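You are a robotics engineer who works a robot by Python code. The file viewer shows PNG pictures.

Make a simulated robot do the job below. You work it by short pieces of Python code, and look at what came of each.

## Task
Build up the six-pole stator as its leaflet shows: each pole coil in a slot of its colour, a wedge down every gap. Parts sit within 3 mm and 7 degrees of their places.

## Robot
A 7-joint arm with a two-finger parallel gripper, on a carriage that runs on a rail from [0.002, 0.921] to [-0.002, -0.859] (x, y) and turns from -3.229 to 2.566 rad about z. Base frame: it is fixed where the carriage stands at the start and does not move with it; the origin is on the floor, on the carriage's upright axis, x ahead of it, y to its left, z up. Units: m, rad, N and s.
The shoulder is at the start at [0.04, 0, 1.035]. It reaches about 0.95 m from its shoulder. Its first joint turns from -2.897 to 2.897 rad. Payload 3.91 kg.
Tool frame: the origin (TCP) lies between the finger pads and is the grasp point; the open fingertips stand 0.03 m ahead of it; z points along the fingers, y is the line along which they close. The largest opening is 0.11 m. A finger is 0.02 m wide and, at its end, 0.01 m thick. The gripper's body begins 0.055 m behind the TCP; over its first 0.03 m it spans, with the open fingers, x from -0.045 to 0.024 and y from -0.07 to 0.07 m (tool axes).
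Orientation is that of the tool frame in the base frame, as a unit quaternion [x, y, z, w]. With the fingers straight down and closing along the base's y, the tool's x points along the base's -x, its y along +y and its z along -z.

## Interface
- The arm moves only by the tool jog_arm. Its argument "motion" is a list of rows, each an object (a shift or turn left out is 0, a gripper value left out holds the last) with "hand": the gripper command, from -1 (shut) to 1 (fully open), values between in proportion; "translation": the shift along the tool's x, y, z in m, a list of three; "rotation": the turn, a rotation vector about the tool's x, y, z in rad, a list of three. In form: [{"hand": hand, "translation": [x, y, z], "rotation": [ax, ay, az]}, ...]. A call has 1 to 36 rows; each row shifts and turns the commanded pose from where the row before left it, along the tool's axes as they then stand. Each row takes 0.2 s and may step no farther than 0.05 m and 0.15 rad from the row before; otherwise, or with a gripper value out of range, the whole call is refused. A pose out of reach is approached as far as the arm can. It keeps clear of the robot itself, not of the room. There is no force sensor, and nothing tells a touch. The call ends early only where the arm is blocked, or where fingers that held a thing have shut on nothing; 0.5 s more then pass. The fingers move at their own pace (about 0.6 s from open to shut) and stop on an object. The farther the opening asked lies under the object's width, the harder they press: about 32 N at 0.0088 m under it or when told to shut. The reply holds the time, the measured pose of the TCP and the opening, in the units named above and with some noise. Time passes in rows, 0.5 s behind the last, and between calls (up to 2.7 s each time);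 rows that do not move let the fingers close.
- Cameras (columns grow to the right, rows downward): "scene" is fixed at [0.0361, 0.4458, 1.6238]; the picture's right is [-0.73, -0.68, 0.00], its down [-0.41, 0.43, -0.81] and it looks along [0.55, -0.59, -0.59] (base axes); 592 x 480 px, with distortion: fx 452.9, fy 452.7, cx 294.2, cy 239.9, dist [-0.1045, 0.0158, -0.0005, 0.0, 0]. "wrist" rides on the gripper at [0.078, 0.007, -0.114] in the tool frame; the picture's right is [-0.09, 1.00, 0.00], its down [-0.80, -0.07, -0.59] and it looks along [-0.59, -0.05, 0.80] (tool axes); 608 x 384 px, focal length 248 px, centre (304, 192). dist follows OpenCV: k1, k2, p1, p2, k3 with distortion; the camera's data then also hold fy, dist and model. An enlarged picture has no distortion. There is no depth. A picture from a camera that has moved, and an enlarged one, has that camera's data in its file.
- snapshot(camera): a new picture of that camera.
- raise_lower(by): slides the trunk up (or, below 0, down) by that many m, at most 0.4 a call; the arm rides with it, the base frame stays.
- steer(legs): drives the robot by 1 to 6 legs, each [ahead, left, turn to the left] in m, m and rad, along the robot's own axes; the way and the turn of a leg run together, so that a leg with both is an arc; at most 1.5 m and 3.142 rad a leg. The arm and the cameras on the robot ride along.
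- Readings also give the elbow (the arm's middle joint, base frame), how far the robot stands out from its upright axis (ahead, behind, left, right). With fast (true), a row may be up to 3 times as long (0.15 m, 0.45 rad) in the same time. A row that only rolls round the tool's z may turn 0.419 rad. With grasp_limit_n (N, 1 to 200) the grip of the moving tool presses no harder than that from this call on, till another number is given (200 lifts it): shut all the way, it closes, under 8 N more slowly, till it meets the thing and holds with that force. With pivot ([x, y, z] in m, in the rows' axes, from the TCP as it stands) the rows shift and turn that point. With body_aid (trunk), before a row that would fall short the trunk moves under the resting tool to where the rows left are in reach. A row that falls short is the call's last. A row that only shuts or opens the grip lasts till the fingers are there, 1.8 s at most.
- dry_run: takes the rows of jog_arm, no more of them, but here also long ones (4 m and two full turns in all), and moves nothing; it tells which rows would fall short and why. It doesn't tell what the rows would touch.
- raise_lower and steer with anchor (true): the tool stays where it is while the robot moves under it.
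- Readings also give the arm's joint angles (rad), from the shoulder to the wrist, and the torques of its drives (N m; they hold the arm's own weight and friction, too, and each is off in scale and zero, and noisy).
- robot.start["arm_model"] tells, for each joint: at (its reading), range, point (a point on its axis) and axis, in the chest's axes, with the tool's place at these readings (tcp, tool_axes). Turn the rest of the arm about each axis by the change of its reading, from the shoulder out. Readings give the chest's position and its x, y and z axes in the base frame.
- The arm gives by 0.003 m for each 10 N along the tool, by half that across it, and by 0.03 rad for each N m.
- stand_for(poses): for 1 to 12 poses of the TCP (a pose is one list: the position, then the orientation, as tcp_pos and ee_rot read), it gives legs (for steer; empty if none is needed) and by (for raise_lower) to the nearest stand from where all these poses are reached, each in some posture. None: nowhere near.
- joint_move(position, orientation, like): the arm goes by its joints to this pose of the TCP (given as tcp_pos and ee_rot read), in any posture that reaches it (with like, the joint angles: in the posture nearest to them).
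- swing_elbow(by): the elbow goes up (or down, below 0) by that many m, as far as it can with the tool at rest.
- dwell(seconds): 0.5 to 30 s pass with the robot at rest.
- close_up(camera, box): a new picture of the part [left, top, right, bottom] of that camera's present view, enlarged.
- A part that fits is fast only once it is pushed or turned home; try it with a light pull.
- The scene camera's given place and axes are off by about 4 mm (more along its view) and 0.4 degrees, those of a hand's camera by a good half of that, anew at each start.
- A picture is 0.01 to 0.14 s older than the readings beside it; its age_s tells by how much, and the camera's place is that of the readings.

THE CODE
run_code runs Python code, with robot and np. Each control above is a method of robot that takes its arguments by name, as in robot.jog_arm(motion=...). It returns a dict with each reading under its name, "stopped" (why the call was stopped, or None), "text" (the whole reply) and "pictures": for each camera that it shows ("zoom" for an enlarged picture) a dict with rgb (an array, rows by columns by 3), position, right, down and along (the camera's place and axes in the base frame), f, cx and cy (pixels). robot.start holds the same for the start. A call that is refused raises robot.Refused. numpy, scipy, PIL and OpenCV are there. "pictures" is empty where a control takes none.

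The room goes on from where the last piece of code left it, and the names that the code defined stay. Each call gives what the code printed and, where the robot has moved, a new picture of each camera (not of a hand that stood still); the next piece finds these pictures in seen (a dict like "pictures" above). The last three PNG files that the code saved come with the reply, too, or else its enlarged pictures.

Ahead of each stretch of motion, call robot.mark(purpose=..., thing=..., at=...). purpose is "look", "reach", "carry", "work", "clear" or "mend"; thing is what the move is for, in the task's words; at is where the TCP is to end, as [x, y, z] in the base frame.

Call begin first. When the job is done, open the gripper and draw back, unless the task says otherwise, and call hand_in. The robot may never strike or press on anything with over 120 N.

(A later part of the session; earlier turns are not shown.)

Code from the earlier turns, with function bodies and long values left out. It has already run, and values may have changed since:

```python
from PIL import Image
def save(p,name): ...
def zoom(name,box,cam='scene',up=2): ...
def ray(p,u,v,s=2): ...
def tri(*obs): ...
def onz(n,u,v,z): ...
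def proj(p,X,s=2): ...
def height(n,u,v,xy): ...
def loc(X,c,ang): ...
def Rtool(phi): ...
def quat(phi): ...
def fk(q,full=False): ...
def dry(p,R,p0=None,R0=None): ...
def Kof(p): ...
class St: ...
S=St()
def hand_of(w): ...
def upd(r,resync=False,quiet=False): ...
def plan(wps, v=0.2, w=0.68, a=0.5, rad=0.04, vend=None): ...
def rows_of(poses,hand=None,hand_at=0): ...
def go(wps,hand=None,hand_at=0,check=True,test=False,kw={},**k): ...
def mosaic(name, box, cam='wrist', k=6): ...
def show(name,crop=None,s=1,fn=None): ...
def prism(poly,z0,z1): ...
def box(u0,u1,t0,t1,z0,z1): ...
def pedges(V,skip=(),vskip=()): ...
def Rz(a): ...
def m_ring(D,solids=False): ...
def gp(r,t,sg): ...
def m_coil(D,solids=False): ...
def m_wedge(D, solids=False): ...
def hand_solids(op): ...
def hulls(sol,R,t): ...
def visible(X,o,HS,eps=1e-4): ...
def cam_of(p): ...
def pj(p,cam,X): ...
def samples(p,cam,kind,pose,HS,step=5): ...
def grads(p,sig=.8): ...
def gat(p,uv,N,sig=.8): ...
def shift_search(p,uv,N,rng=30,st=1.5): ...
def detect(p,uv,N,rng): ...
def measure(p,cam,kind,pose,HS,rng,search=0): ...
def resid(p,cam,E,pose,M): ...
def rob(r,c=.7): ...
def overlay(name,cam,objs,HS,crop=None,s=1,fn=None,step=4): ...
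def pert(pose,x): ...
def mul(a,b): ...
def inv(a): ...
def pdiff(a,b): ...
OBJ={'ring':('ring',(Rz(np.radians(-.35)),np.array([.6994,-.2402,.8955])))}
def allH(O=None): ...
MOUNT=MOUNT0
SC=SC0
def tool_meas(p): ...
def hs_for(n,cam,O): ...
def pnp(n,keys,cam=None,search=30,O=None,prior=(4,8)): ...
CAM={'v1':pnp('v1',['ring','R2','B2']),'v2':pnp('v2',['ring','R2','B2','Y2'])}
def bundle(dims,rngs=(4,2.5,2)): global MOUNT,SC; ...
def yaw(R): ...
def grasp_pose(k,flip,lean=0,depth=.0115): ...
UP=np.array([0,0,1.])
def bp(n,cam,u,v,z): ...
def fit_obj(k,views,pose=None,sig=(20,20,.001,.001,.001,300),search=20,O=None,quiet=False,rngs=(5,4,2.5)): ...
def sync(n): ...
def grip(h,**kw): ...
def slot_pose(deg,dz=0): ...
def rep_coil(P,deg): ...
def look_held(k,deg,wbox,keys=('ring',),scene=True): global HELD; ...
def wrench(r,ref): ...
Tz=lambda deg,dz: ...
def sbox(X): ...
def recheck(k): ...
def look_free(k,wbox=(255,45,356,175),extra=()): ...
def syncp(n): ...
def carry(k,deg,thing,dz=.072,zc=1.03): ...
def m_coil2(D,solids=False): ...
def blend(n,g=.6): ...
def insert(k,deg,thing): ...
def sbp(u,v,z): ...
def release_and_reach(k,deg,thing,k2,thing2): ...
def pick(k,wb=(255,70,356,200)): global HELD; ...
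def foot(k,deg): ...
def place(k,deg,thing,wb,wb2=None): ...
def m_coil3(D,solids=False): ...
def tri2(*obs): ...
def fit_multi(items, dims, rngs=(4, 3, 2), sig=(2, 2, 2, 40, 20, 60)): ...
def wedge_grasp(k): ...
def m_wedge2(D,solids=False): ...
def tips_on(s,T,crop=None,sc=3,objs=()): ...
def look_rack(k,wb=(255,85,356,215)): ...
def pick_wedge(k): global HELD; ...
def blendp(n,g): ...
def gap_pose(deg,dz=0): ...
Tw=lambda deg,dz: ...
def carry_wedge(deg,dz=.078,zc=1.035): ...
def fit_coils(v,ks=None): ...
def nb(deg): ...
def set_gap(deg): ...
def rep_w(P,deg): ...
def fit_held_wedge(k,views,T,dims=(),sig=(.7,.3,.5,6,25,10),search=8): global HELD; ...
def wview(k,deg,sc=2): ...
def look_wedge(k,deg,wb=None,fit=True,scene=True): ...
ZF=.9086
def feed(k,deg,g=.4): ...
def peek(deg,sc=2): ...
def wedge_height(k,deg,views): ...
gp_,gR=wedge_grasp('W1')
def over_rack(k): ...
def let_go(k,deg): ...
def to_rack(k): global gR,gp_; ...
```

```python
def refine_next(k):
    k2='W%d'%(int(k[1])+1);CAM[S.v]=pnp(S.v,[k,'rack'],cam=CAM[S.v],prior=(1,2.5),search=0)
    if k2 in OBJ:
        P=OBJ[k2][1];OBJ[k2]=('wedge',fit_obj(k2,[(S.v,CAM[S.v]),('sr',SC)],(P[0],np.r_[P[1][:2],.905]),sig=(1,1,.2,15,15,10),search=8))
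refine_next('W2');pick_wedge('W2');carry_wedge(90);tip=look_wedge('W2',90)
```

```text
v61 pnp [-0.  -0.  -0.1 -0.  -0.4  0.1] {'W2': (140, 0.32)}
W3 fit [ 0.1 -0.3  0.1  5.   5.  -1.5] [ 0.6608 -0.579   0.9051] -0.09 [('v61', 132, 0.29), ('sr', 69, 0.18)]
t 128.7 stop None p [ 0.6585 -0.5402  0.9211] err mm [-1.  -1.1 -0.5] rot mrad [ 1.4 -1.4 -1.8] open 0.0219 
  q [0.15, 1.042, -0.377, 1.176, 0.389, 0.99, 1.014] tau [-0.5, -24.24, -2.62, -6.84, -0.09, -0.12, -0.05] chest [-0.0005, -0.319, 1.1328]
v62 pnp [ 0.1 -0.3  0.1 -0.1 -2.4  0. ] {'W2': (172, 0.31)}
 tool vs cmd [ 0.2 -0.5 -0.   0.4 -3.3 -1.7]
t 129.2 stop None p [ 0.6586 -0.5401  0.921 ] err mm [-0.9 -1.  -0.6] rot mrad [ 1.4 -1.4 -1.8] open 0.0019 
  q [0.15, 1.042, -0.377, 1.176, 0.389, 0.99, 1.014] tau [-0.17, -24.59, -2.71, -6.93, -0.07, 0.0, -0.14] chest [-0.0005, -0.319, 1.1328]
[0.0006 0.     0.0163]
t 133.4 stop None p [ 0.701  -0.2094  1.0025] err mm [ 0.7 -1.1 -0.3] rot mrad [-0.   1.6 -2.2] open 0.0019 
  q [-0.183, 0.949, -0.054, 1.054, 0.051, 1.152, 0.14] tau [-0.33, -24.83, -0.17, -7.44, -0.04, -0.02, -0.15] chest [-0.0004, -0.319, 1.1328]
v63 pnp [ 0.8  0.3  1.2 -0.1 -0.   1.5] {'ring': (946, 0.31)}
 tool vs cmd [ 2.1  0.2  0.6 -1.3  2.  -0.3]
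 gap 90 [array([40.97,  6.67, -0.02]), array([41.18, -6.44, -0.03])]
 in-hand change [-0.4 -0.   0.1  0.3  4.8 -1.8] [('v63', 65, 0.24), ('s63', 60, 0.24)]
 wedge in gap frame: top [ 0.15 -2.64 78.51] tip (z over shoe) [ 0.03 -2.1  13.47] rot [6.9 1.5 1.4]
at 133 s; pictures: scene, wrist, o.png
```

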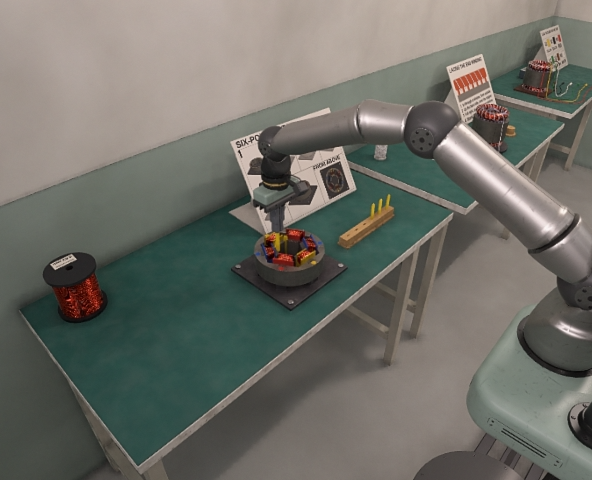

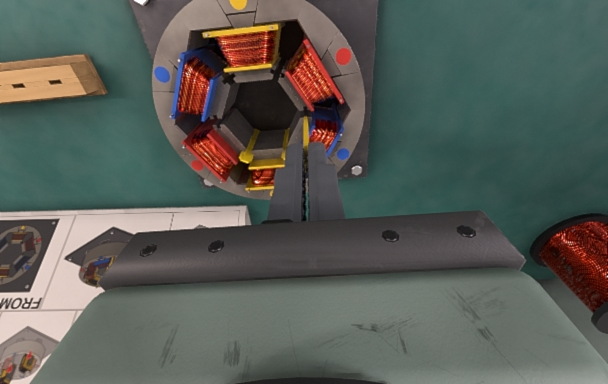

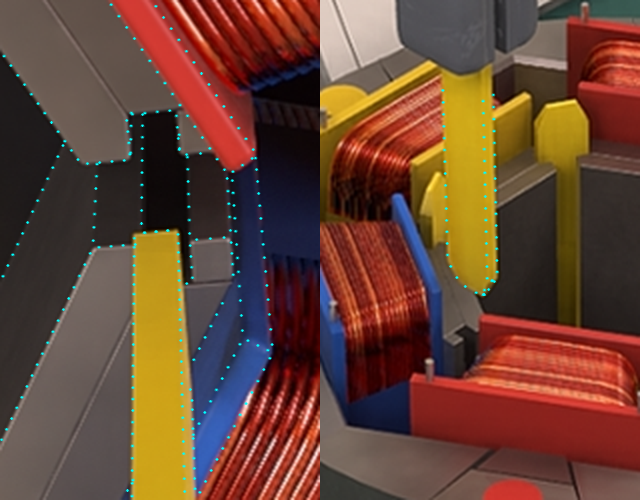

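```python
def put_wedge(k,deg):
    blend(S.v,.75);go([Tw(deg,.0678)],v=.03,a=.08);tip=look_wedge(k,deg)
    if abs(tip[0])<.65 and abs(tip[1])<1.1:
        if feed(k,deg,.5): peek(deg)
put_wedge('W2',90)
```

```text
t 134.5 stop None p [ 0.7004 -0.2093  0.9913] err mm [ 0.8 -1.  -1.4] rot mrad [-0.3  6.4 -0.4] open 0.0019 
  q [-0.183, 0.956, -0.054, 1.073, 0.051, 1.126, 0.14] tau [0.23, -24.62, -0.08, -7.91, -0.05, -0.07, -0.11] chest [-0.0004, -0.319, 1.1328]
v64 pnp [-0.   0.7  1.  -0.4 -0.4  0.7] {'ring': (983, 0.31)}
 tool vs cmd [ 0.8  0.5 -0.2 -1.7  6.2  1. ]
 gap 90 [array([40.96,  6.67, -0.04]), array([41.16, -6.45, -0.01])]
 in-hand change [-0.1 -0.  -0.1 -0.4  2.5 -1.2] [('v64', 68, 0.17), ('s64', 52, 0.21)]
 wedge in gap frame: top [ 0.53 -0.81 67.67] tip (z over shoe) [ 0.43 -0.12  2.63] rot [8.7 1.2 2.2]
t 135.8 stop None p [ 0.6991 -0.2082  0.9796] err mm [-0.4  0.1 -1.2] rot mrad [-1.8 -3.1  0.9] open 0.0019 
  q [-0.185, 0.956, -0.054, 1.105, 0.049, 1.08, 0.14] tau [0.03, -24.08, -0.07, -7.89, -0.11, -0.04, -0.08] chest [-0.0004, -0.319, 1.1328]
F on tool [0.1 0.1 0.3]
t 137.7 stop None p [ 0.6986 -0.2093  0.9396] err mm [-0.9 -1.  -0.7] rot mrad [-1.8 -3.1  0.9] open 0.0019 
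  q [-0.183, 1.012, -0.052, 1.119, 0.051, 1.012, 0.14] tau [-0.37, -24.44, -0.2, -7.21, -0.04, -0.08, -0.12] chest [-0.0004, -0.319, 1.1328]
F on tool [ 0.1 -0.   1.3]
at 138 s; pictures: scene, wrist, o.png
```

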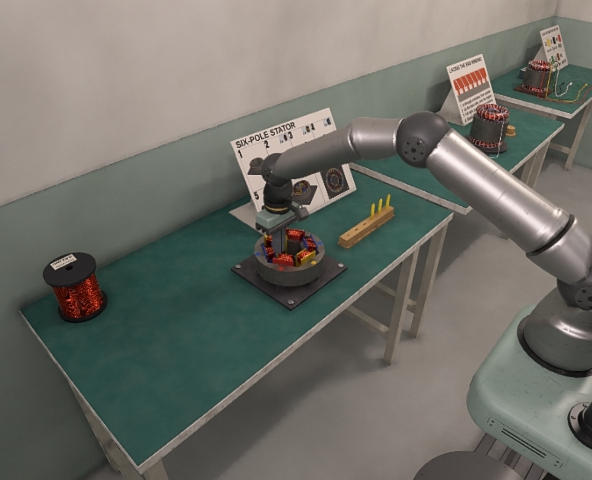

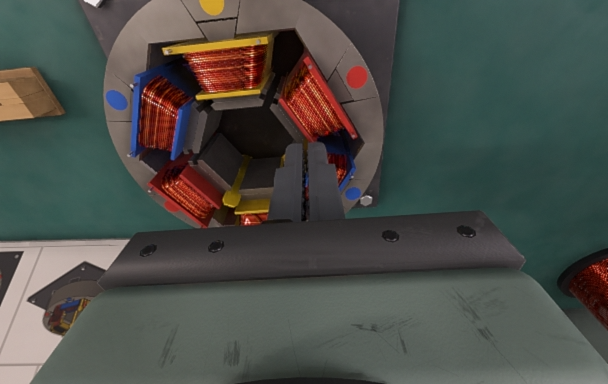

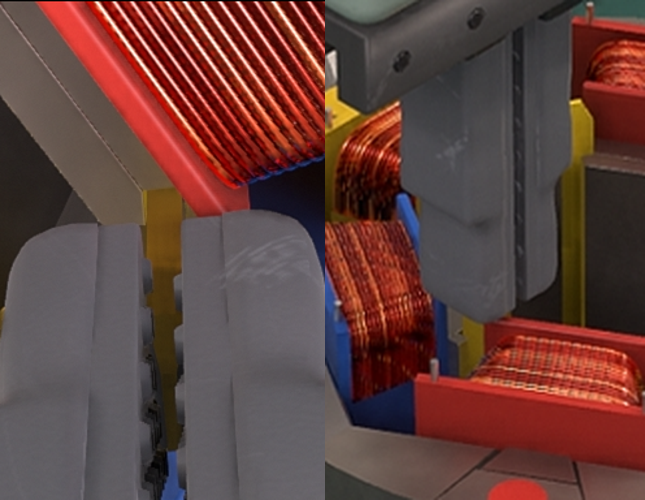

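```python
import shutil
h=let_go('W2',90);Image.open('o.png').save('o2.png')
if abs(h-.5)<1: to_rack('W3')
```

```text
t 138.2 stop None p [ 0.6986 -0.2093  0.9396] err mm [-0.9 -1.  -0.7] rot mrad [-1.8 -3.1  0.9] open 0.0161 
  q [-0.183, 1.012, -0.052, 1.119, 0.051, 1.012, 0.14] tau [-0.24, -24.82, -0.48, -7.14, -0.1, -0.01, -0.09] chest [-0.0005, -0.319, 1.1328]
v66 pnp [-0.3  0.6  0.   0.   0.1  1.7] {'ring': (960, 0.39)}
 tool vs cmd [-0.8  0.1 -0.8 -1.6 -3.8  2. ]
 gap 90 [array([41.  ,  6.67, -0.05]), array([41.12, -6.38, -0.  ])]
W2 top vs flange top mm [('v66', 0.25, 3.49, 1.6)]
t 141.8 stop None p [ 0.6583 -0.5802  0.948 ] err mm [-1.2 -1.2 -1.6] rot mrad [ 0.   0.  -3.2] open 0.022 
  q [0.222, 1.038, -0.375, 1.098, 0.368, 1.068, 0.979] tau [-0.83, -24.57, -2.18, -7.07, -0.07, -0.09, -0.08] chest [-0.0004, -0.3191, 1.1328]
W3 fit [ 0.2 -0.1  0.   0.  -0.  -0. ] [ 0.661  -0.5791  0.9051] -0.09 [('s67', 65, 0.1)]
v67 pnp [-1.4  0.4  1.6 -0.4 -0.3  3.8] {'W3': (153, 0.65), 'W4': (117, 1.18)}
 tool vs cmd [-2.2  0.1  0.3 -0.9  0.6  1.5]
at 142 s; pictures: scene, wrist, o2.png, o.png
```

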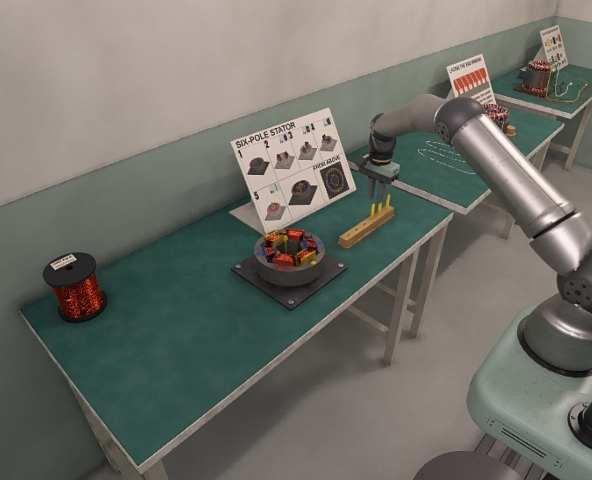

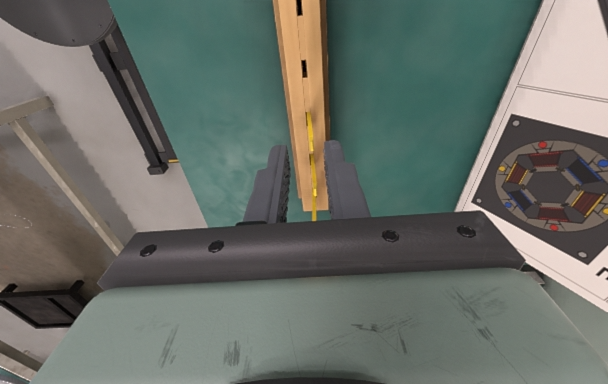

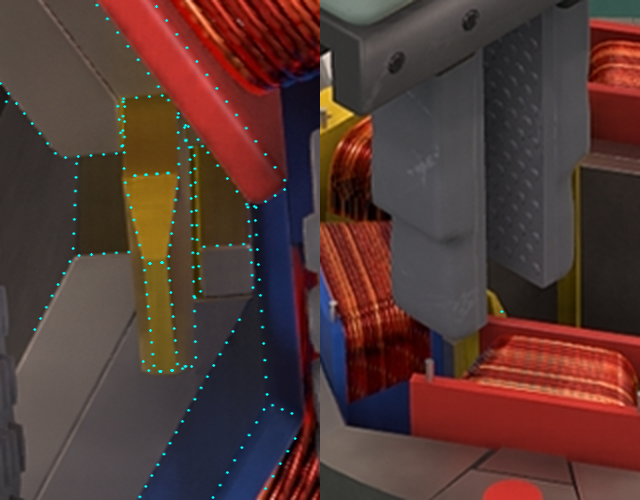

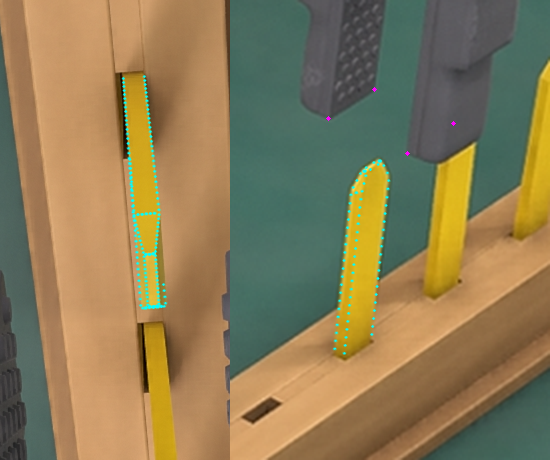

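```python
refine_next('W3');pick_wedge('W3');carry_wedge(150);tip=look_wedge('W3',150)
```

```text
v67 pnp [-0.2  0.  -0.1  0.1 -1.1 -0.3] {'W3': (152, 0.23)}
W4 fit [-0.2  0.3  0.   9.2 10.6  1.8] [ 0.661  -0.6191  0.905 ] 0.05 [('v67', 149, 0.22), ('sr', 65, 0.23)]
t 143.1 stop None p [ 0.659  -0.5789  0.9204] err mm [-0.5  0.1 -1.2] rot mrad [ 0.   0.  -1.8] open 0.022 
  q [0.227, 1.084, -0.365, 1.087, 0.377, 1.033, 0.977] tau [0.18, -24.39, -2.5, -7.25, -0.09, 0.07, -0.2] chest [-0.0005, -0.319, 1.1328]
v68 pnp [-0.3 -0.2 -0.1 -0.1 -2.   0.1] {'W3': (169, 0.32)}
 tool vs cmd [ 0.3  0.1 -1.  -0.2 -1.8 -0.9]
t 143.6 stop None p [ 0.6589 -0.5791  0.9203] err mm [-0.6 -0.1 -1.3] rot mrad [ 0.   0.  -1.8] open 0.0017 
  q [0.227, 1.084, -0.365, 1.087, 0.377, 1.033, 0.977] tau [-0.05, -25.26, -2.51, -6.75, -0.08, -0.04, -0.15] chest [-0.0005, -0.319, 1.1328]
[0.     0.     0.0155]
t 147.3 stop None p [ 0.6652 -0.2312  1.0002] err mm [ 1.1 -2.3 -1.9] rot mrad [-0.8 -5.3 -2.9] open 0.0017 
  q [-0.422, 0.88, -0.499, 1.306, 0.443, 1.058, 1.965] tau [0.13, -23.34, -3.42, -6.94, 0.05, -0.13, -0.16] chest [0.0001, -0.3189, 1.134]
v69 pnp [-0.3  1.   1.1 -0.2  2.   1.6] {'ring': (932, 0.3)}
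 tool vs cmd [ 0.7  0.2 -0.1 -1.5 -1.  -0.2]
 gap 150 [array([41.23, -6.15, -0.04]), array([40.55,  5.96, -0.07])]
 in-hand change [ 0.1 -0.1  0.1 -0.5  7.2 -1.4] [('v69', 70, 0.22), ('s69', 65, 0.24)]
 wedge in gap frame: top [ 0.52  0.59 77.78] tip (z over shoe) [ 0.68  1.09 12.75] rot [ 6.4 -2.1  1.3]
at 147 s; pictures: scene, wrist, o.png
```

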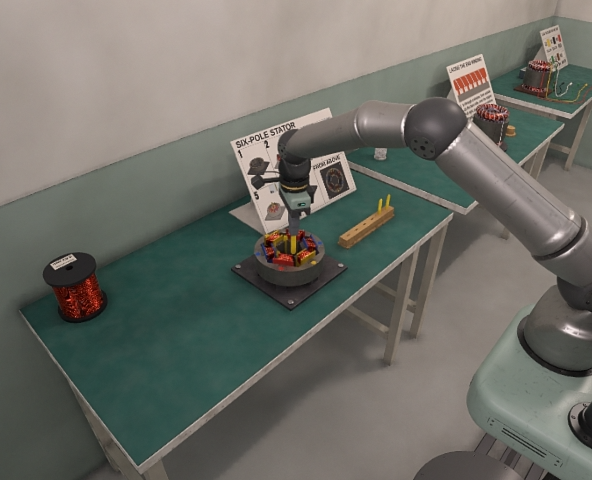

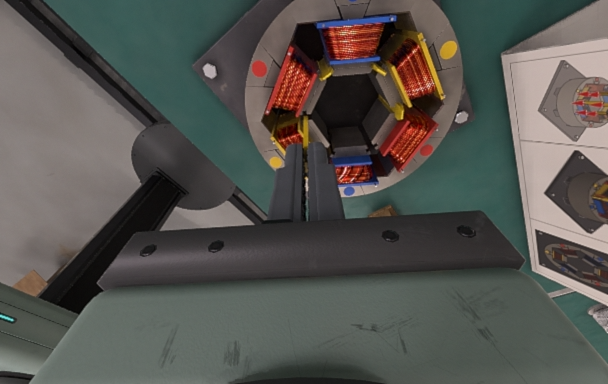

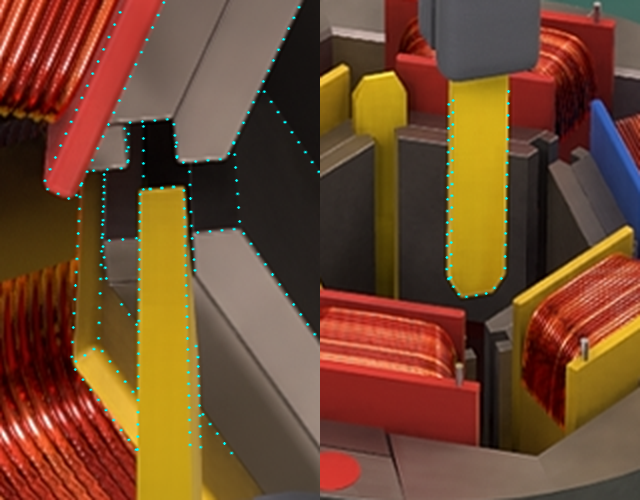

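```python
put_wedge('W3',150)
```

```text
t 148.6 stop None p [ 0.6661 -0.2299  0.9902] err mm [ 1.9 -1.  -1.8] rot mrad [-0.5 -3.4 -4.9] open 0.0017 
  q [-0.421, 0.897, -0.497, 1.306, 0.447, 1.047, 1.969] tau [0.11, -23.34, -3.28, -6.83, -0.01, -0.09, -0.13] chest [-0.0001, -0.3189, 1.134]
v70 pnp [-0.3 -0.1  1.1 -0.4  1.1 -0.5] {'ring': (905, 0.31)}
 tool vs cmd [ 1.2 -0.7 -0.2 -0.4 -0.1 -6.3]
 gap 150 [array([41.22, -6.15, -0.03]), array([40.52,  5.97, -0.05])]
 in-hand change [-0.  -0.   0.  -0.4  0.1 -1.3] [('v70', 69, 0.18), ('s70', 58, 0.19)]
 wedge in gap frame: top [ 1.34 -0.01 67.63] tip (z over shoe) [ 1.39 -0.03  2.6 ] rot [-0.2 -0.7 -5. ]
at 149 s; pictures: scene, wrist, o.png
```

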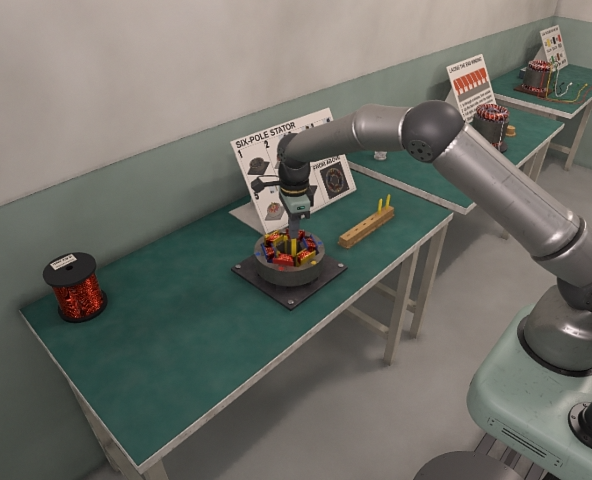

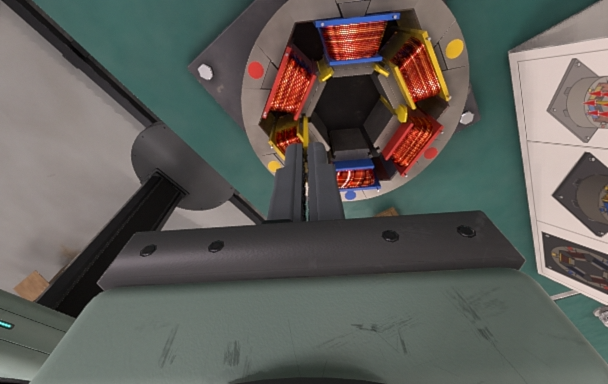

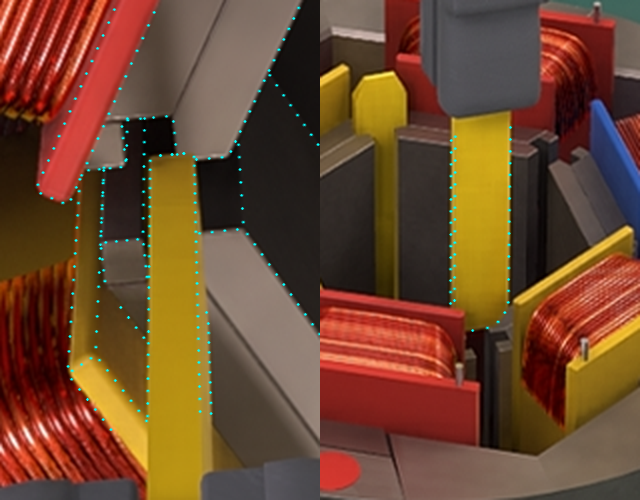

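```python
def nudge(k,deg,tip,g=.85,down=.0008):
    d=gap_pose(deg)[0]@np.r_[-tip[:2]*g/1000,-down];go([(S.cp+d,S.cR)],v=.02,a=.06);return look_wedge(k,deg)
tip=rep_w(OBJ['W3'][1],150);tip=nudge('W3',150,tip)
```

```text
wedge in gap frame: top [ 1.34 -0.01 67.63] tip (z over shoe) [ 1.39 -0.03  2.6 ] rot [-0.2 -0.7 -5. ]
t 149.1 stop None p [ 0.6644 -0.2302  0.989 ] err mm [ 1.3 -1.9 -2.2] rot mrad [-0.5 -3.4 -4.9] open 0.0017 
  q [-0.422, 0.895, -0.497, 1.309, 0.447, 1.044, 1.969] tau [-0.72, -23.06, -3.65, -6.91, -0.11, -0.09, -0.09] chest [-0.0, -0.3189, 1.134]
v71 pnp [ 0.6 -0.4  1.2  1.1  1.1  0.6] {'ring': (914, 0.32)}
 tool vs cmd [ 1.3 -1.  -0.2  1.6 -1.6 -4.5]
 gap 150 [array([41.22, -6.16, -0.03]), array([40.53,  5.97, -0.03])]
 in-hand change [ 0.   0.  -0.  -0.  -0.  -0.3] [('v71', 67, 0.2), ('s71', 56, 0.24)]
 wedge in gap frame: top [ 0.4  -0.2  66.86] tip (z over shoe) [ 0.49 -0.02  1.83] rot [ 2.3 -1.  -2.9]
at 149 s; pictures: scene, wrist, o.png
```

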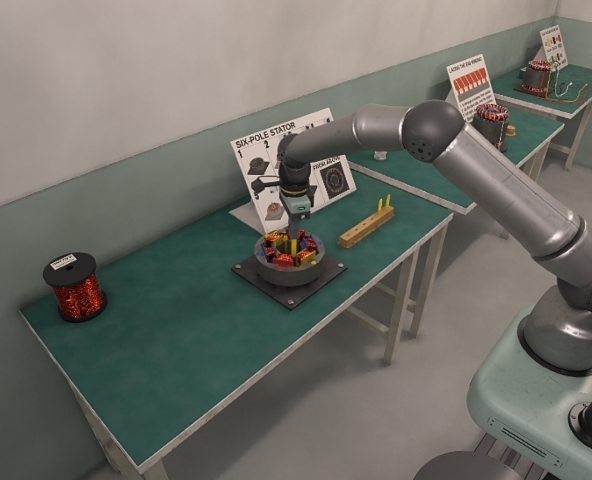

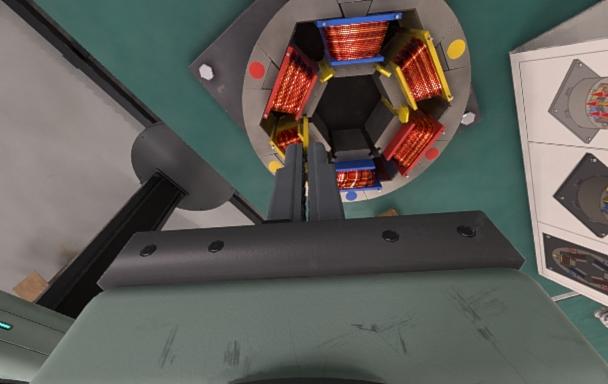

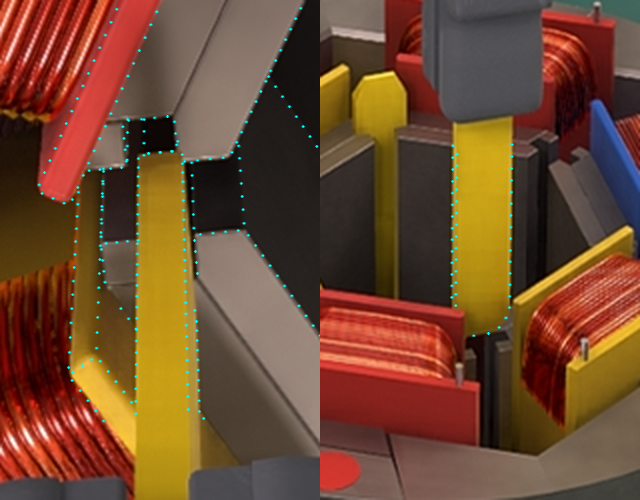

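```python
def feed2(k,deg,tip,g=.7):
    ref=S.r;S.cp=mul(CAM[S.v],inv(MOUNT))[1];R=S.cR;p=S.cp+gap_pose(deg)[0]@np.r_[-tip[:2]*g/1000,0]
    robot.mark(purpose='work',thing='wedge',at=[p[0],p[1],ZF+.0317])
    r=go([(p-UP*max(.0003,tip[2]/1000-.001),R),(p-UP*(tip[2]/1000+.009),R)],v=.02,a=.06,rad=.0005);F=wrench(r,ref);print('F on tool',F)
    if abs(F[2])<5:
        r=go([(np.r_[p[:2],ZF+.0317],R)],v=.04,a=.08);print('F on tool',wrench(r,ref));return True
ok=feed2('W3',150,tip);peek(150)
```

```text
t 150.5 stop None p [ 0.6637 -0.2287  0.9797] err mm [-0.4  0.4 -0.5] rot mrad [-0.5 -3.4 -4.9] open 0.0017 
  q [-0.421, 0.908, -0.492, 1.316, 0.45, 1.025, 1.965] tau [0.04, -22.14, -2.86, -6.92, 0.14, 0.16, -0.11] chest [0.0001, -0.3189, 1.134]
F on tool [ 0.7 -1.1  0.4]
t 152.4 stop None p [ 0.6642 -0.2284  0.9389] err mm [ 0.1  0.7 -1.4] rot mrad [-0.5 -3.4 -4.9] open 0.0017 
  q [-0.408, 0.965, -0.469, 1.325, 0.473, 0.96, 1.951] tau [0.19, -23.53, -3.07, -6.49, 0.03, 0.01, -0.16] chest [0.0001, -0.3189, 1.134]
F on tool [ 0.4 -0.5  0.5]
at 152 s; pictures: scene, wrist, o.png
```

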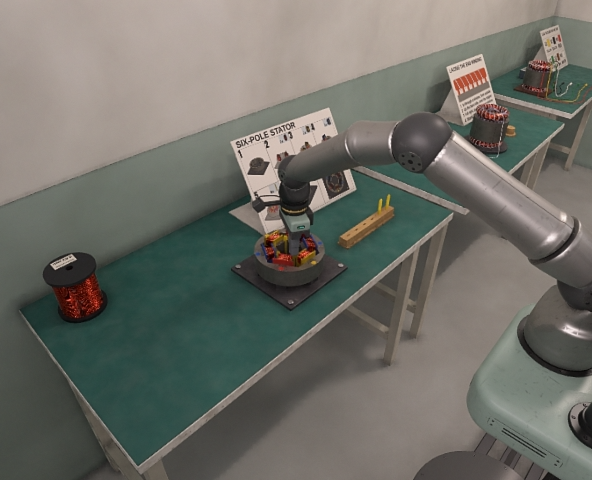

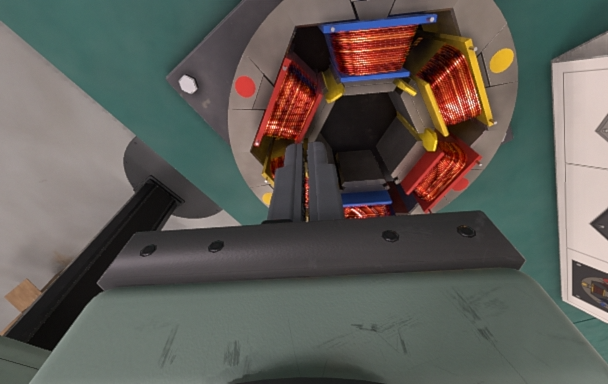

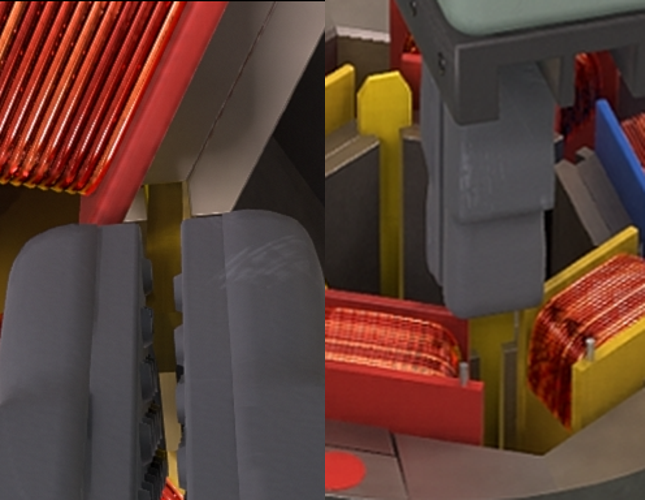

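```python
h=let_go('W3',150);Image.open('o.png').save('o2.png')
if abs(h-.5)<1: to_rack('W4')
```

```text
t 153.0 stop None p [ 0.6642 -0.2284  0.9389] err mm [ 0.1  0.7 -1.4] rot mrad [-0.5 -3.4 -4.9] open 0.0157 
  q [-0.408, 0.965, -0.469, 1.325, 0.473, 0.96, 1.951] tau [-0.4, -23.12, -3.44, -6.28, -0.06, 0.01, -0.11] chest [-0.0, -0.3189, 1.134]
v73 pnp [-0.2 -0.1  0.2  0.1  0.5 -0.3] {'ring': (853, 0.31)}
 tool vs cmd [-0.3  0.4 -0.4  1.3 -1.6 -4.6]
 gap 150 [array([41.05, -6.33, -0.04]), array([40.77,  5.83, -0.02])]
W3 top vs flange top mm [('v73', 0.25, 2.62, 1.5)]
t 156.1 stop None p [ 0.658  -0.6197  0.9482] err mm [-1.5 -0.5 -1.4] rot mrad [ 1.4  4.2 -4.7] open 0.0219 
  q [0.293, 1.094, -0.377, 0.983, 0.374, 1.127, 0.942] tau [0.13, -25.43, -2.71, -7.2, -0.06, 0.08, -0.09] chest [0.0001, -0.3187, 1.1336]
W4 fit [ 0.2 -0.1  0.   0.  -0.  -0. ] [ 0.6612 -0.6192  0.9051] 0.05 [('s74', 62, 0.13)]
v74 pnp [-0.1  0.7  0.4 -0.   0.8  0.3] {'W4': (136, 0.36), 'W5': (138, 1.31)}
 tool vs cmd [-2.  -0.  -1.4  1.9  4.2 -4.1]
at 156 s; pictures: scene, wrist, o2.png, o.png
```

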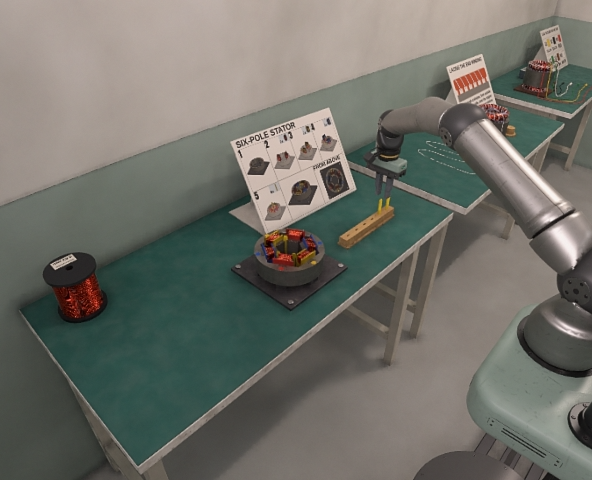

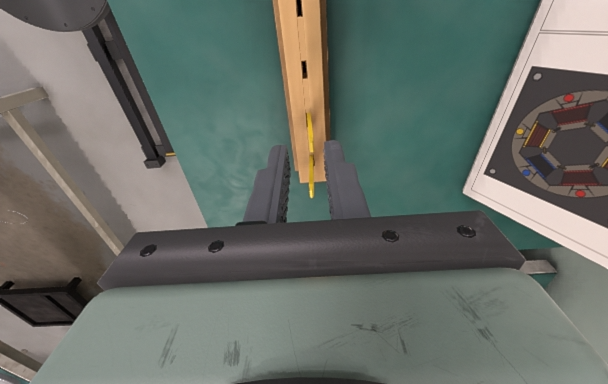

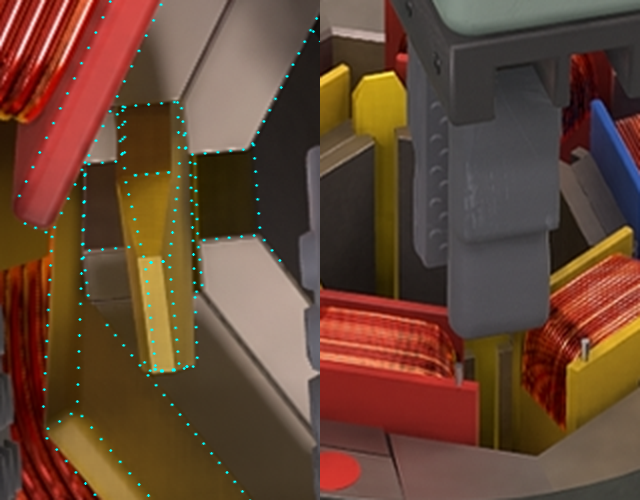

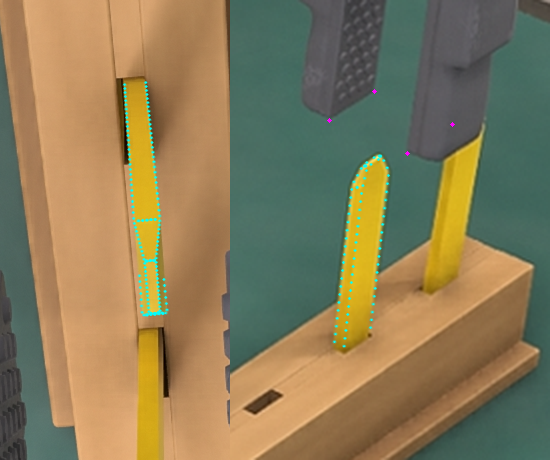

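```python
refine_next('W4');pick_wedge('W4');carry_wedge(210);tip=look_wedge('W4',210)
```

```text
v74 pnp [-0.1 -0.  -0.1 -0.  -0.9 -0.1] {'W4': (138, 0.29)}
W5 fit [ -0.3   0.1   0.   -7.2 -14.   -0.7] [ 0.6577 -0.6592  0.905 ] -0.05 [('v74', 143, 0.15), ('sr', 66, 0.16)]
t 157.1 stop None p [ 0.66   -0.6191  0.9218] err mm [0.5 0.1 0.2] rot mrad [ 1.4  4.2 -4.7] open 0.0219 
  q [0.295, 1.136, -0.368, 0.972, 0.38, 1.094, 0.944] tau [-0.04, -26.44, -2.73, -7.05, -0.04, -0.09, -0.11] chest [0.0003, -0.3187, 1.1336]
v75 pnp [ 0.1 -0.2 -0.  -0.1 -1.9  0.4] {'W4': (161, 0.3)}
 tool vs cmd [ 0.3  0.2  0.3  2.2  2.  -4.1]
t 157.7 stop None p [ 0.66   -0.6192  0.922 ] err mm [ 0.5 -0.   0.4] rot mrad [ 1.4  4.2 -4.7] open 0.0017 
  q [0.295, 1.136, -0.368, 0.972, 0.38, 1.094, 0.944] tau [-0.08, -25.16, -2.56, -7.14, -0.05, -0.03, -0.12] chest [0.0001, -0.3187, 1.1336]
[-0.0002  0.      0.0168]
t 161.6 stop None p [ 0.6664 -0.271   1.0039] err mm [ 1.8 -1.   0.5] rot mrad [ 0.6 -3.  -4.7] open 0.0017 
  q [-0.218, 0.831, -0.257, 1.309, 0.234, 1.035, 0.981] tau [0.36, -22.81, -1.57, -7.17, -0.05, -0.01, -0.16] chest [0.0001, -0.3188, 1.1336]
v76 pnp [ 0.1  0.9 -0.3 -0.3  1.1 -0.8] {'ring': (941, 0.3)}
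 tool vs cmd [ 2.   0.2  0.8  0.3 -0.3 -6. ]
 gap 210 [array([40.23, -6.3 , -0.01]), array([41.1 ,  6.89,  0.01])]
 in-hand change [-0.1 -0.1 -0.1 -0.3  6.5 -2.1] [('v76', 66, 0.3), ('s76', 72, 0.24)]
 wedge in gap frame: top [ 1.88 -1.04 78.89] tip (z over shoe) [ 1.94 -0.52 13.86] rot [ 6.6 -0.7 -4. ]
at 162 s; pictures: scene, wrist, o.png
```

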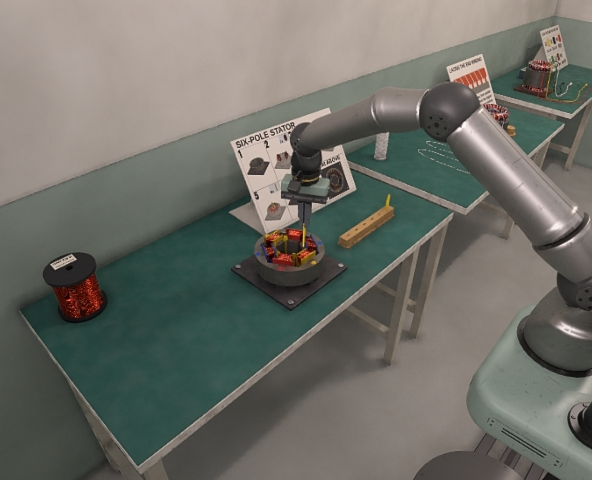

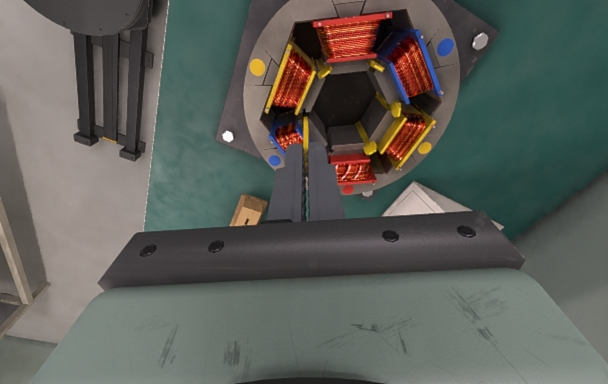

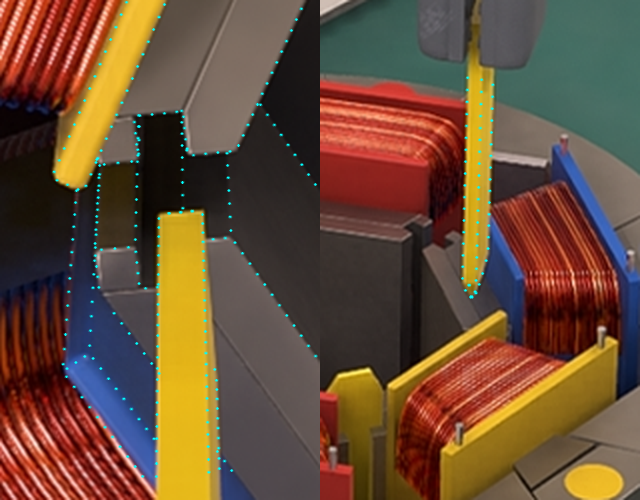

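```python
def put_wedge(k,deg):
    blend(S.v,.85);go([Tw(deg,.0678)],v=.03,a=.08);tip=look_wedge(k,deg)
    if not(abs(tip[0])<.65 and abs(tip[1])<1.1): tip=nudge(k,deg,tip,down=.0008 if tip[2]>2 else 0)
    if abs(tip[0])<.65 and abs(tip[1])<1.1:
        if feed2(k,deg,tip): peek(deg)
put_wedge('W4',210)
```

```text
t 162.7 stop None p [ 0.6639 -0.271   0.9934] err mm [-0.5 -1.3  0.3] rot mrad [-1.1 -5.   1.9] open 0.0017 
  q [-0.222, 0.838, -0.257, 1.33, 0.232, 1.002, 0.974] tau [0.18, -22.61, -1.55, -7.46, 0.0, 0.05, -0.11] chest [0.0002, -0.3188, 1.1336]
v77 pnp [-0.1 -0.   0.7 -0.2  1.   3.1] {'ring': (939, 0.26)}
 tool vs cmd [ 0.1 -0.2  0.7 -0.6 -2.9  5.4]
 gap 210 [array([40.24, -6.3 , -0.07]), array([41.07,  6.93,  0.01])]
 in-hand change [-0.1 -0.   0.1 -0.6  0.6 -0.1] [('v77', 66, 0.32), ('s77', 63, 0.16)]
 wedge in gap frame: top [ 0.03 -0.36 68.39] tip (z over shoe) [ 0.26 -0.47  3.35] rot [-1.4 -2.9  5.5]
t 164.0 stop None p [ 0.6641 -0.2698  0.9797] err mm [-0.1 -0.  -1.7] rot mrad [-1.1 -5.   1.9] open 0.0017 
  q [-0.22, 0.853, -0.253, 1.339, 0.236, 0.977, 0.972] tau [-0.55, -22.44, -1.78, -7.16, -0.13, 0.12, -0.03] chest [0.0001, -0.3187, 1.1336]
F on tool [0.4 0.4 0.3]
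t 166.1 stop None p [ 0.6642 -0.271   0.9393] err mm [-0.  -1.2 -1. ] rot mrad [-1.1 -5.   1.9] open 0.0017 
  q [-0.213, 0.913, -0.241, 1.351, 0.248, 0.906, 0.963] tau [0.19, -23.13, -1.55, -6.85, -0.03, -0.06, -0.1] chest [0.0001, -0.3187, 1.1336]
F on tool [-0.3  0.2  1.1]
at 166 s; pictures: scene, wrist, o.png
```

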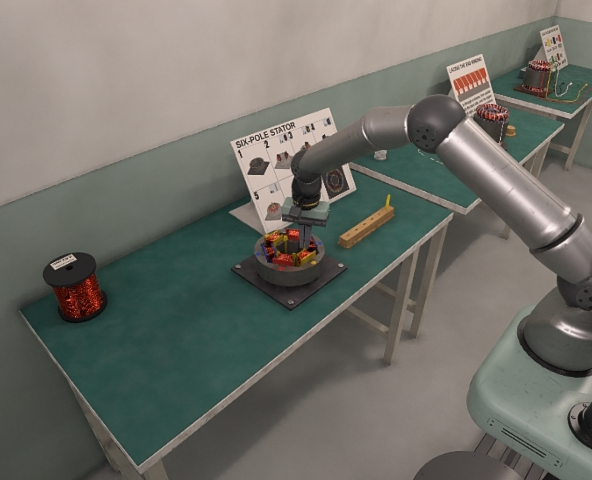

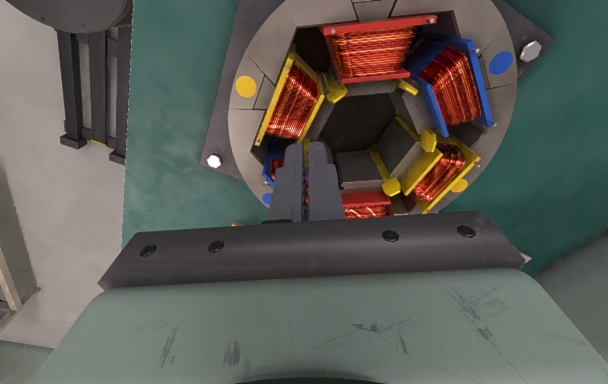

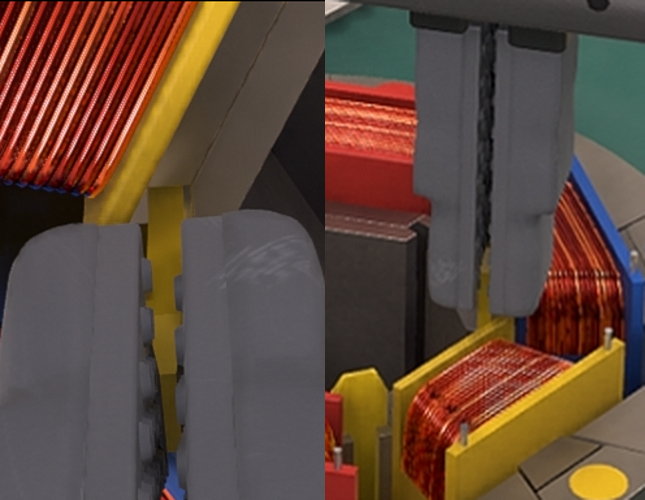

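```python
h=let_go('W4',210);Image.open('o.png').save('o2.png')
if abs(h-.5)<1: to_rack('W5')
```

```text
t 166.6 stop None p [ 0.6642 -0.2711  0.9392] err mm [-0.  -1.3 -1.1] rot mrad [-1.1 -5.   1.9] open 0.0157 
  q [-0.213, 0.913, -0.241, 1.351, 0.248, 0.906, 0.963] tau [-0.21, -23.01, -1.57, -7.23, -0.08, 0.03, -0.11] chest [0.0001, -0.3187, 1.1336]
v79 pnp [-0.3  0.3 -0.3  0.2  2.1  1.5] {'ring': (885, 0.29)}
 tool vs cmd [-0.7 -0.1 -1.   0.1 -3.2  4.7]
 gap 210 [array([40.81, -6.28,  0.03]), array([40.85,  6.73, -0.01])]
W4 top vs flange top mm [('v79', 0.0, 2.61, 1.54)]
t 169.8 stop None p [ 0.6577 -0.6606  0.9472] err mm [-1.8 -1.4 -2.4] rot mrad [0. 0. 1.] open 0.0218 
  q [0.37, 1.164, -0.368, 0.833, 0.365, 1.197, 0.916] tau [-0.71, -26.64, -2.2, -7.0, -0.07, -0.11, -0.14] chest [0.0, -0.3188, 1.1333]
W5 fit [ 0.1 -0.1  0.  -0.   0.  -0. ] [ 0.6578 -0.6594  0.905 ] -0.05 [('s80', 66, 0.2)]
v80 pnp [ 1.4  0.8 -0.2  0.4  0.9  0.3] {'W5': (148, 0.17)}
 tool vs cmd [-0.  -0.2 -2.3  0.1  1.4  2.4]
at 170 s; pictures: scene, wrist, o2.png, o.png
```

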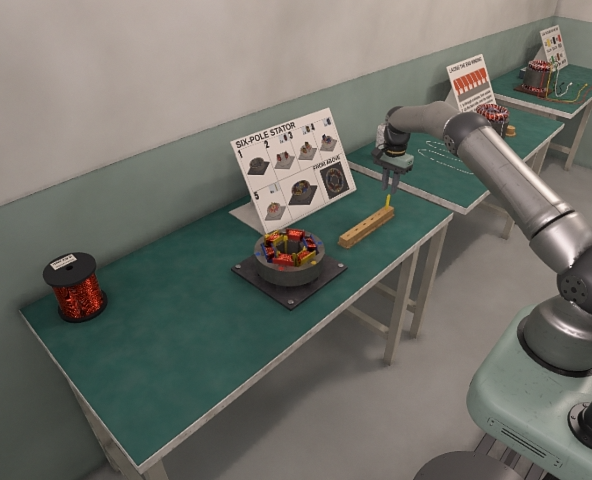

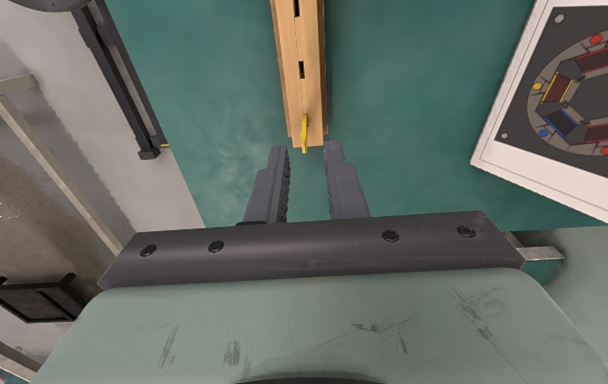

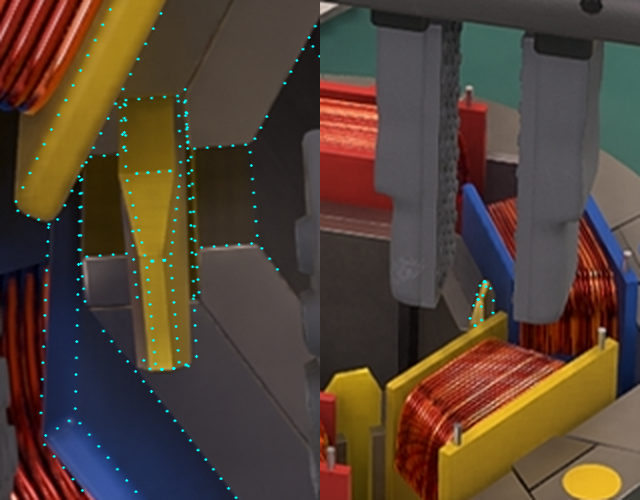

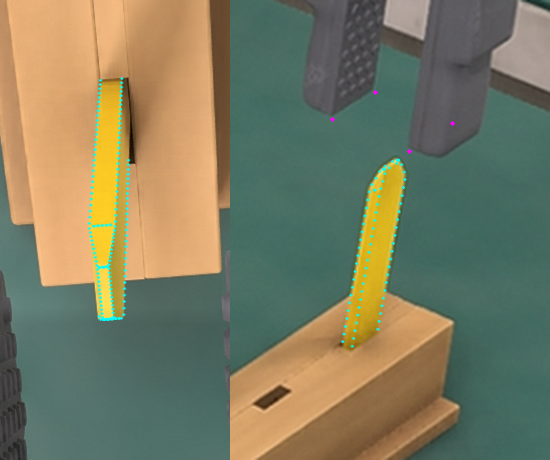

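```python
pick_wedge('W5');carry_wedge(270);tip=look_wedge('W5',270)
```

```text
t 170.9 stop None p [ 0.6584 -0.6589  0.9222] err mm [-1.1  0.3  0.6] rot mrad [-1.4 -1.4  3.8] open 0.0218 
  q [0.37, 1.194, -0.361, 0.841, 0.368, 1.155, 0.915] tau [-0.29, -26.53, -2.33, -6.97, -0.04, -0.05, -0.15] chest [0.0001, -0.3187, 1.1333]
v81 pnp [ 0.3 -0.6  0.1 -0.   1.2  0.1] {'W5': (155, 0.18)}
 tool vs cmd [-0.6  0.4  0.9  0.   0.9  3.9]
t 171.4 stop None p [ 0.6585 -0.6588  0.9223] err mm [-1.   0.4  0.7] rot mrad [-1.4 -1.4  3.8] open 0.0019 
  q [0.37, 1.194, -0.361, 0.841, 0.368, 1.155, 0.915] tau [-0.13, -26.38, -2.15, -7.16, -0.04, 0.0, -0.12] chest [0.0001, -0.3187, 1.1333]
[-0.0005 -0.      0.0175]
t 175.6 stop None p [ 0.698  -0.2922  1.0054] err mm [-1.  -1.6  1.3] rot mrad [ 2.   3.1 -2.2] open 0.0019 
  q [-0.059, 0.897, -0.049, 1.148, 0.044, 1.091, 0.019] tau [-0.29, -23.94, 0.09, -7.63, -0.08, 0.03, -0.1] chest [0.0002, -0.3187, 1.1333]
v82 pnp [-0.4  1.3  0.5 -0.9  0.5  0.5] {'ring': (921, 0.29)}
 tool vs cmd [-0.3  0.2  1.6 -0.1  3.3 -1.9]
 gap 270 [array([41.09,  6.44,  0.  ]), array([41.5 , -6.05,  0.01])]
 in-hand change [ -0.2  -0.   -0.1  -1.2 -10.7  -2.6] [('v82', 69, 0.21), ('s82', 69, 0.12)]
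 wedge in gap frame: top [ 0.2   0.16 79.67] tip (z over shoe) [ 0.29 -0.42 14.63] rot [-7.4 -1.1  0.7]
at 176 s; pictures: scene, wrist, o.png
```

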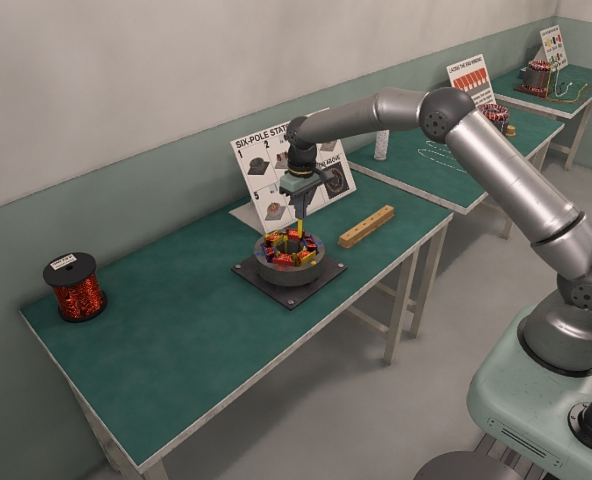

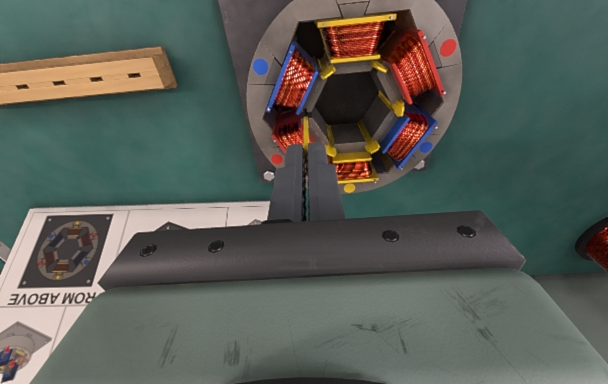

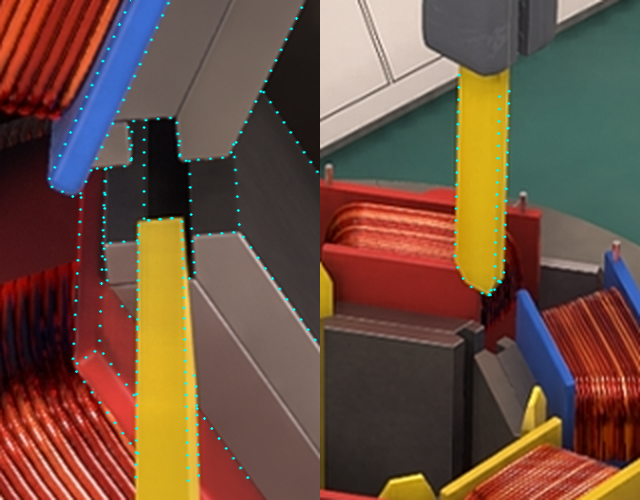

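```python
put_wedge('W5',270)
```

```text
t 176.9 stop None p [ 0.6989 -0.2912  0.9932] err mm [-0.1 -0.6 -0.6] rot mrad [ 1.2 -7.6  4.4] open 0.0019 
  q [-0.059, 0.911, -0.047, 1.157, 0.044, 1.068, 0.014] tau [-0.43, -23.67, -0.41, -7.47, -0.07, -0.06, -0.15] chest [0.0001, -0.3187, 1.1333]
v83 pnp [-0.3  0.5  0.   0.3  0.4  1.4] {'ring': (944, 0.32)}
 tool vs cmd [-0.2  0.6 -0.3  1.2 -7.8  6.4]
 gap 270 [array([41.12,  6.44, -0.01]), array([41.51, -6.05,  0.04])]
 in-hand change [ 0.  -0.  -0.1  0.1  0.3 -0.9] [('v83', 69, 0.29), ('s83', 68, 0.09)]
 wedge in gap frame: top [ 0.61  0.12 67.66] tip (z over shoe) [ 0.7  -0.47  2.62] rot [-7.5 -1.1  7.3]
t 177.5 stop None p [ 0.6974 -0.2915  0.9918] err mm [-1.2 -0.3 -1.2] rot mrad [ 3.2 -9.6  4.4] open 0.0019 
  q [-0.058, 0.909, -0.047, 1.162, 0.044, 1.065, 0.014] tau [0.31, -24.27, 0.0, -7.62, 0.05, -0.07, -0.16] chest [0.0001, -0.3187, 1.1333]
v84 pnp [ 0.2  0.5  0.9 -1.   1.   1.6] {'ring': (945, 0.3)}
 tool vs cmd [-0.2  0.9 -0.3  1.2 -7.6  6.5]
 gap 270 [array([41.11,  6.45, -0.01]), array([41.5 , -6.04,  0.1 ])]
 in-hand change [ 0.1  0.  -0.1  0.5 -0.7 -1. ] [('v84', 69, 0.14), ('s84', 65, 0.1)]
 wedge in gap frame: top [ 0.32  0.61 66.95] tip (z over shoe) [ 0.36 -0.03  1.91] rot [-8.1 -0.5  8.4]
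t 178.7 stop None p [ 0.6971 -0.2915  0.9817] err mm [-1.2 -0.9 -0.1] rot mrad [ 3.2 -5.6  2.4] open 0.0019 
  q [-0.058, 0.923, -0.047, 1.168, 0.044, 1.045, 0.012] tau [-0.29, -24.24, 0.23, -7.44, -0.08, -0.11, -0.13] chest [0.0002, -0.3187, 1.1333]
F on tool [-0.1  0.1  0.5]
t 180.6 stop None p [ 0.697  -0.2913  0.9395] err mm [-1.3 -0.7 -0.8] rot mrad [-2.8  0.4  6.4] open 0.0019 
  q [-0.075, 0.988, -0.075, 1.169, 0.072, 0.988, -0.002] tau [0.38, -24.49, -0.2, -7.23, -0.1, 0.09, -0.09] chest [0.0003, -0.3187, 1.1335]
F on tool [ 0.7  0.6 -0.1]
at 181 s; pictures: scene, wrist, o.png
```

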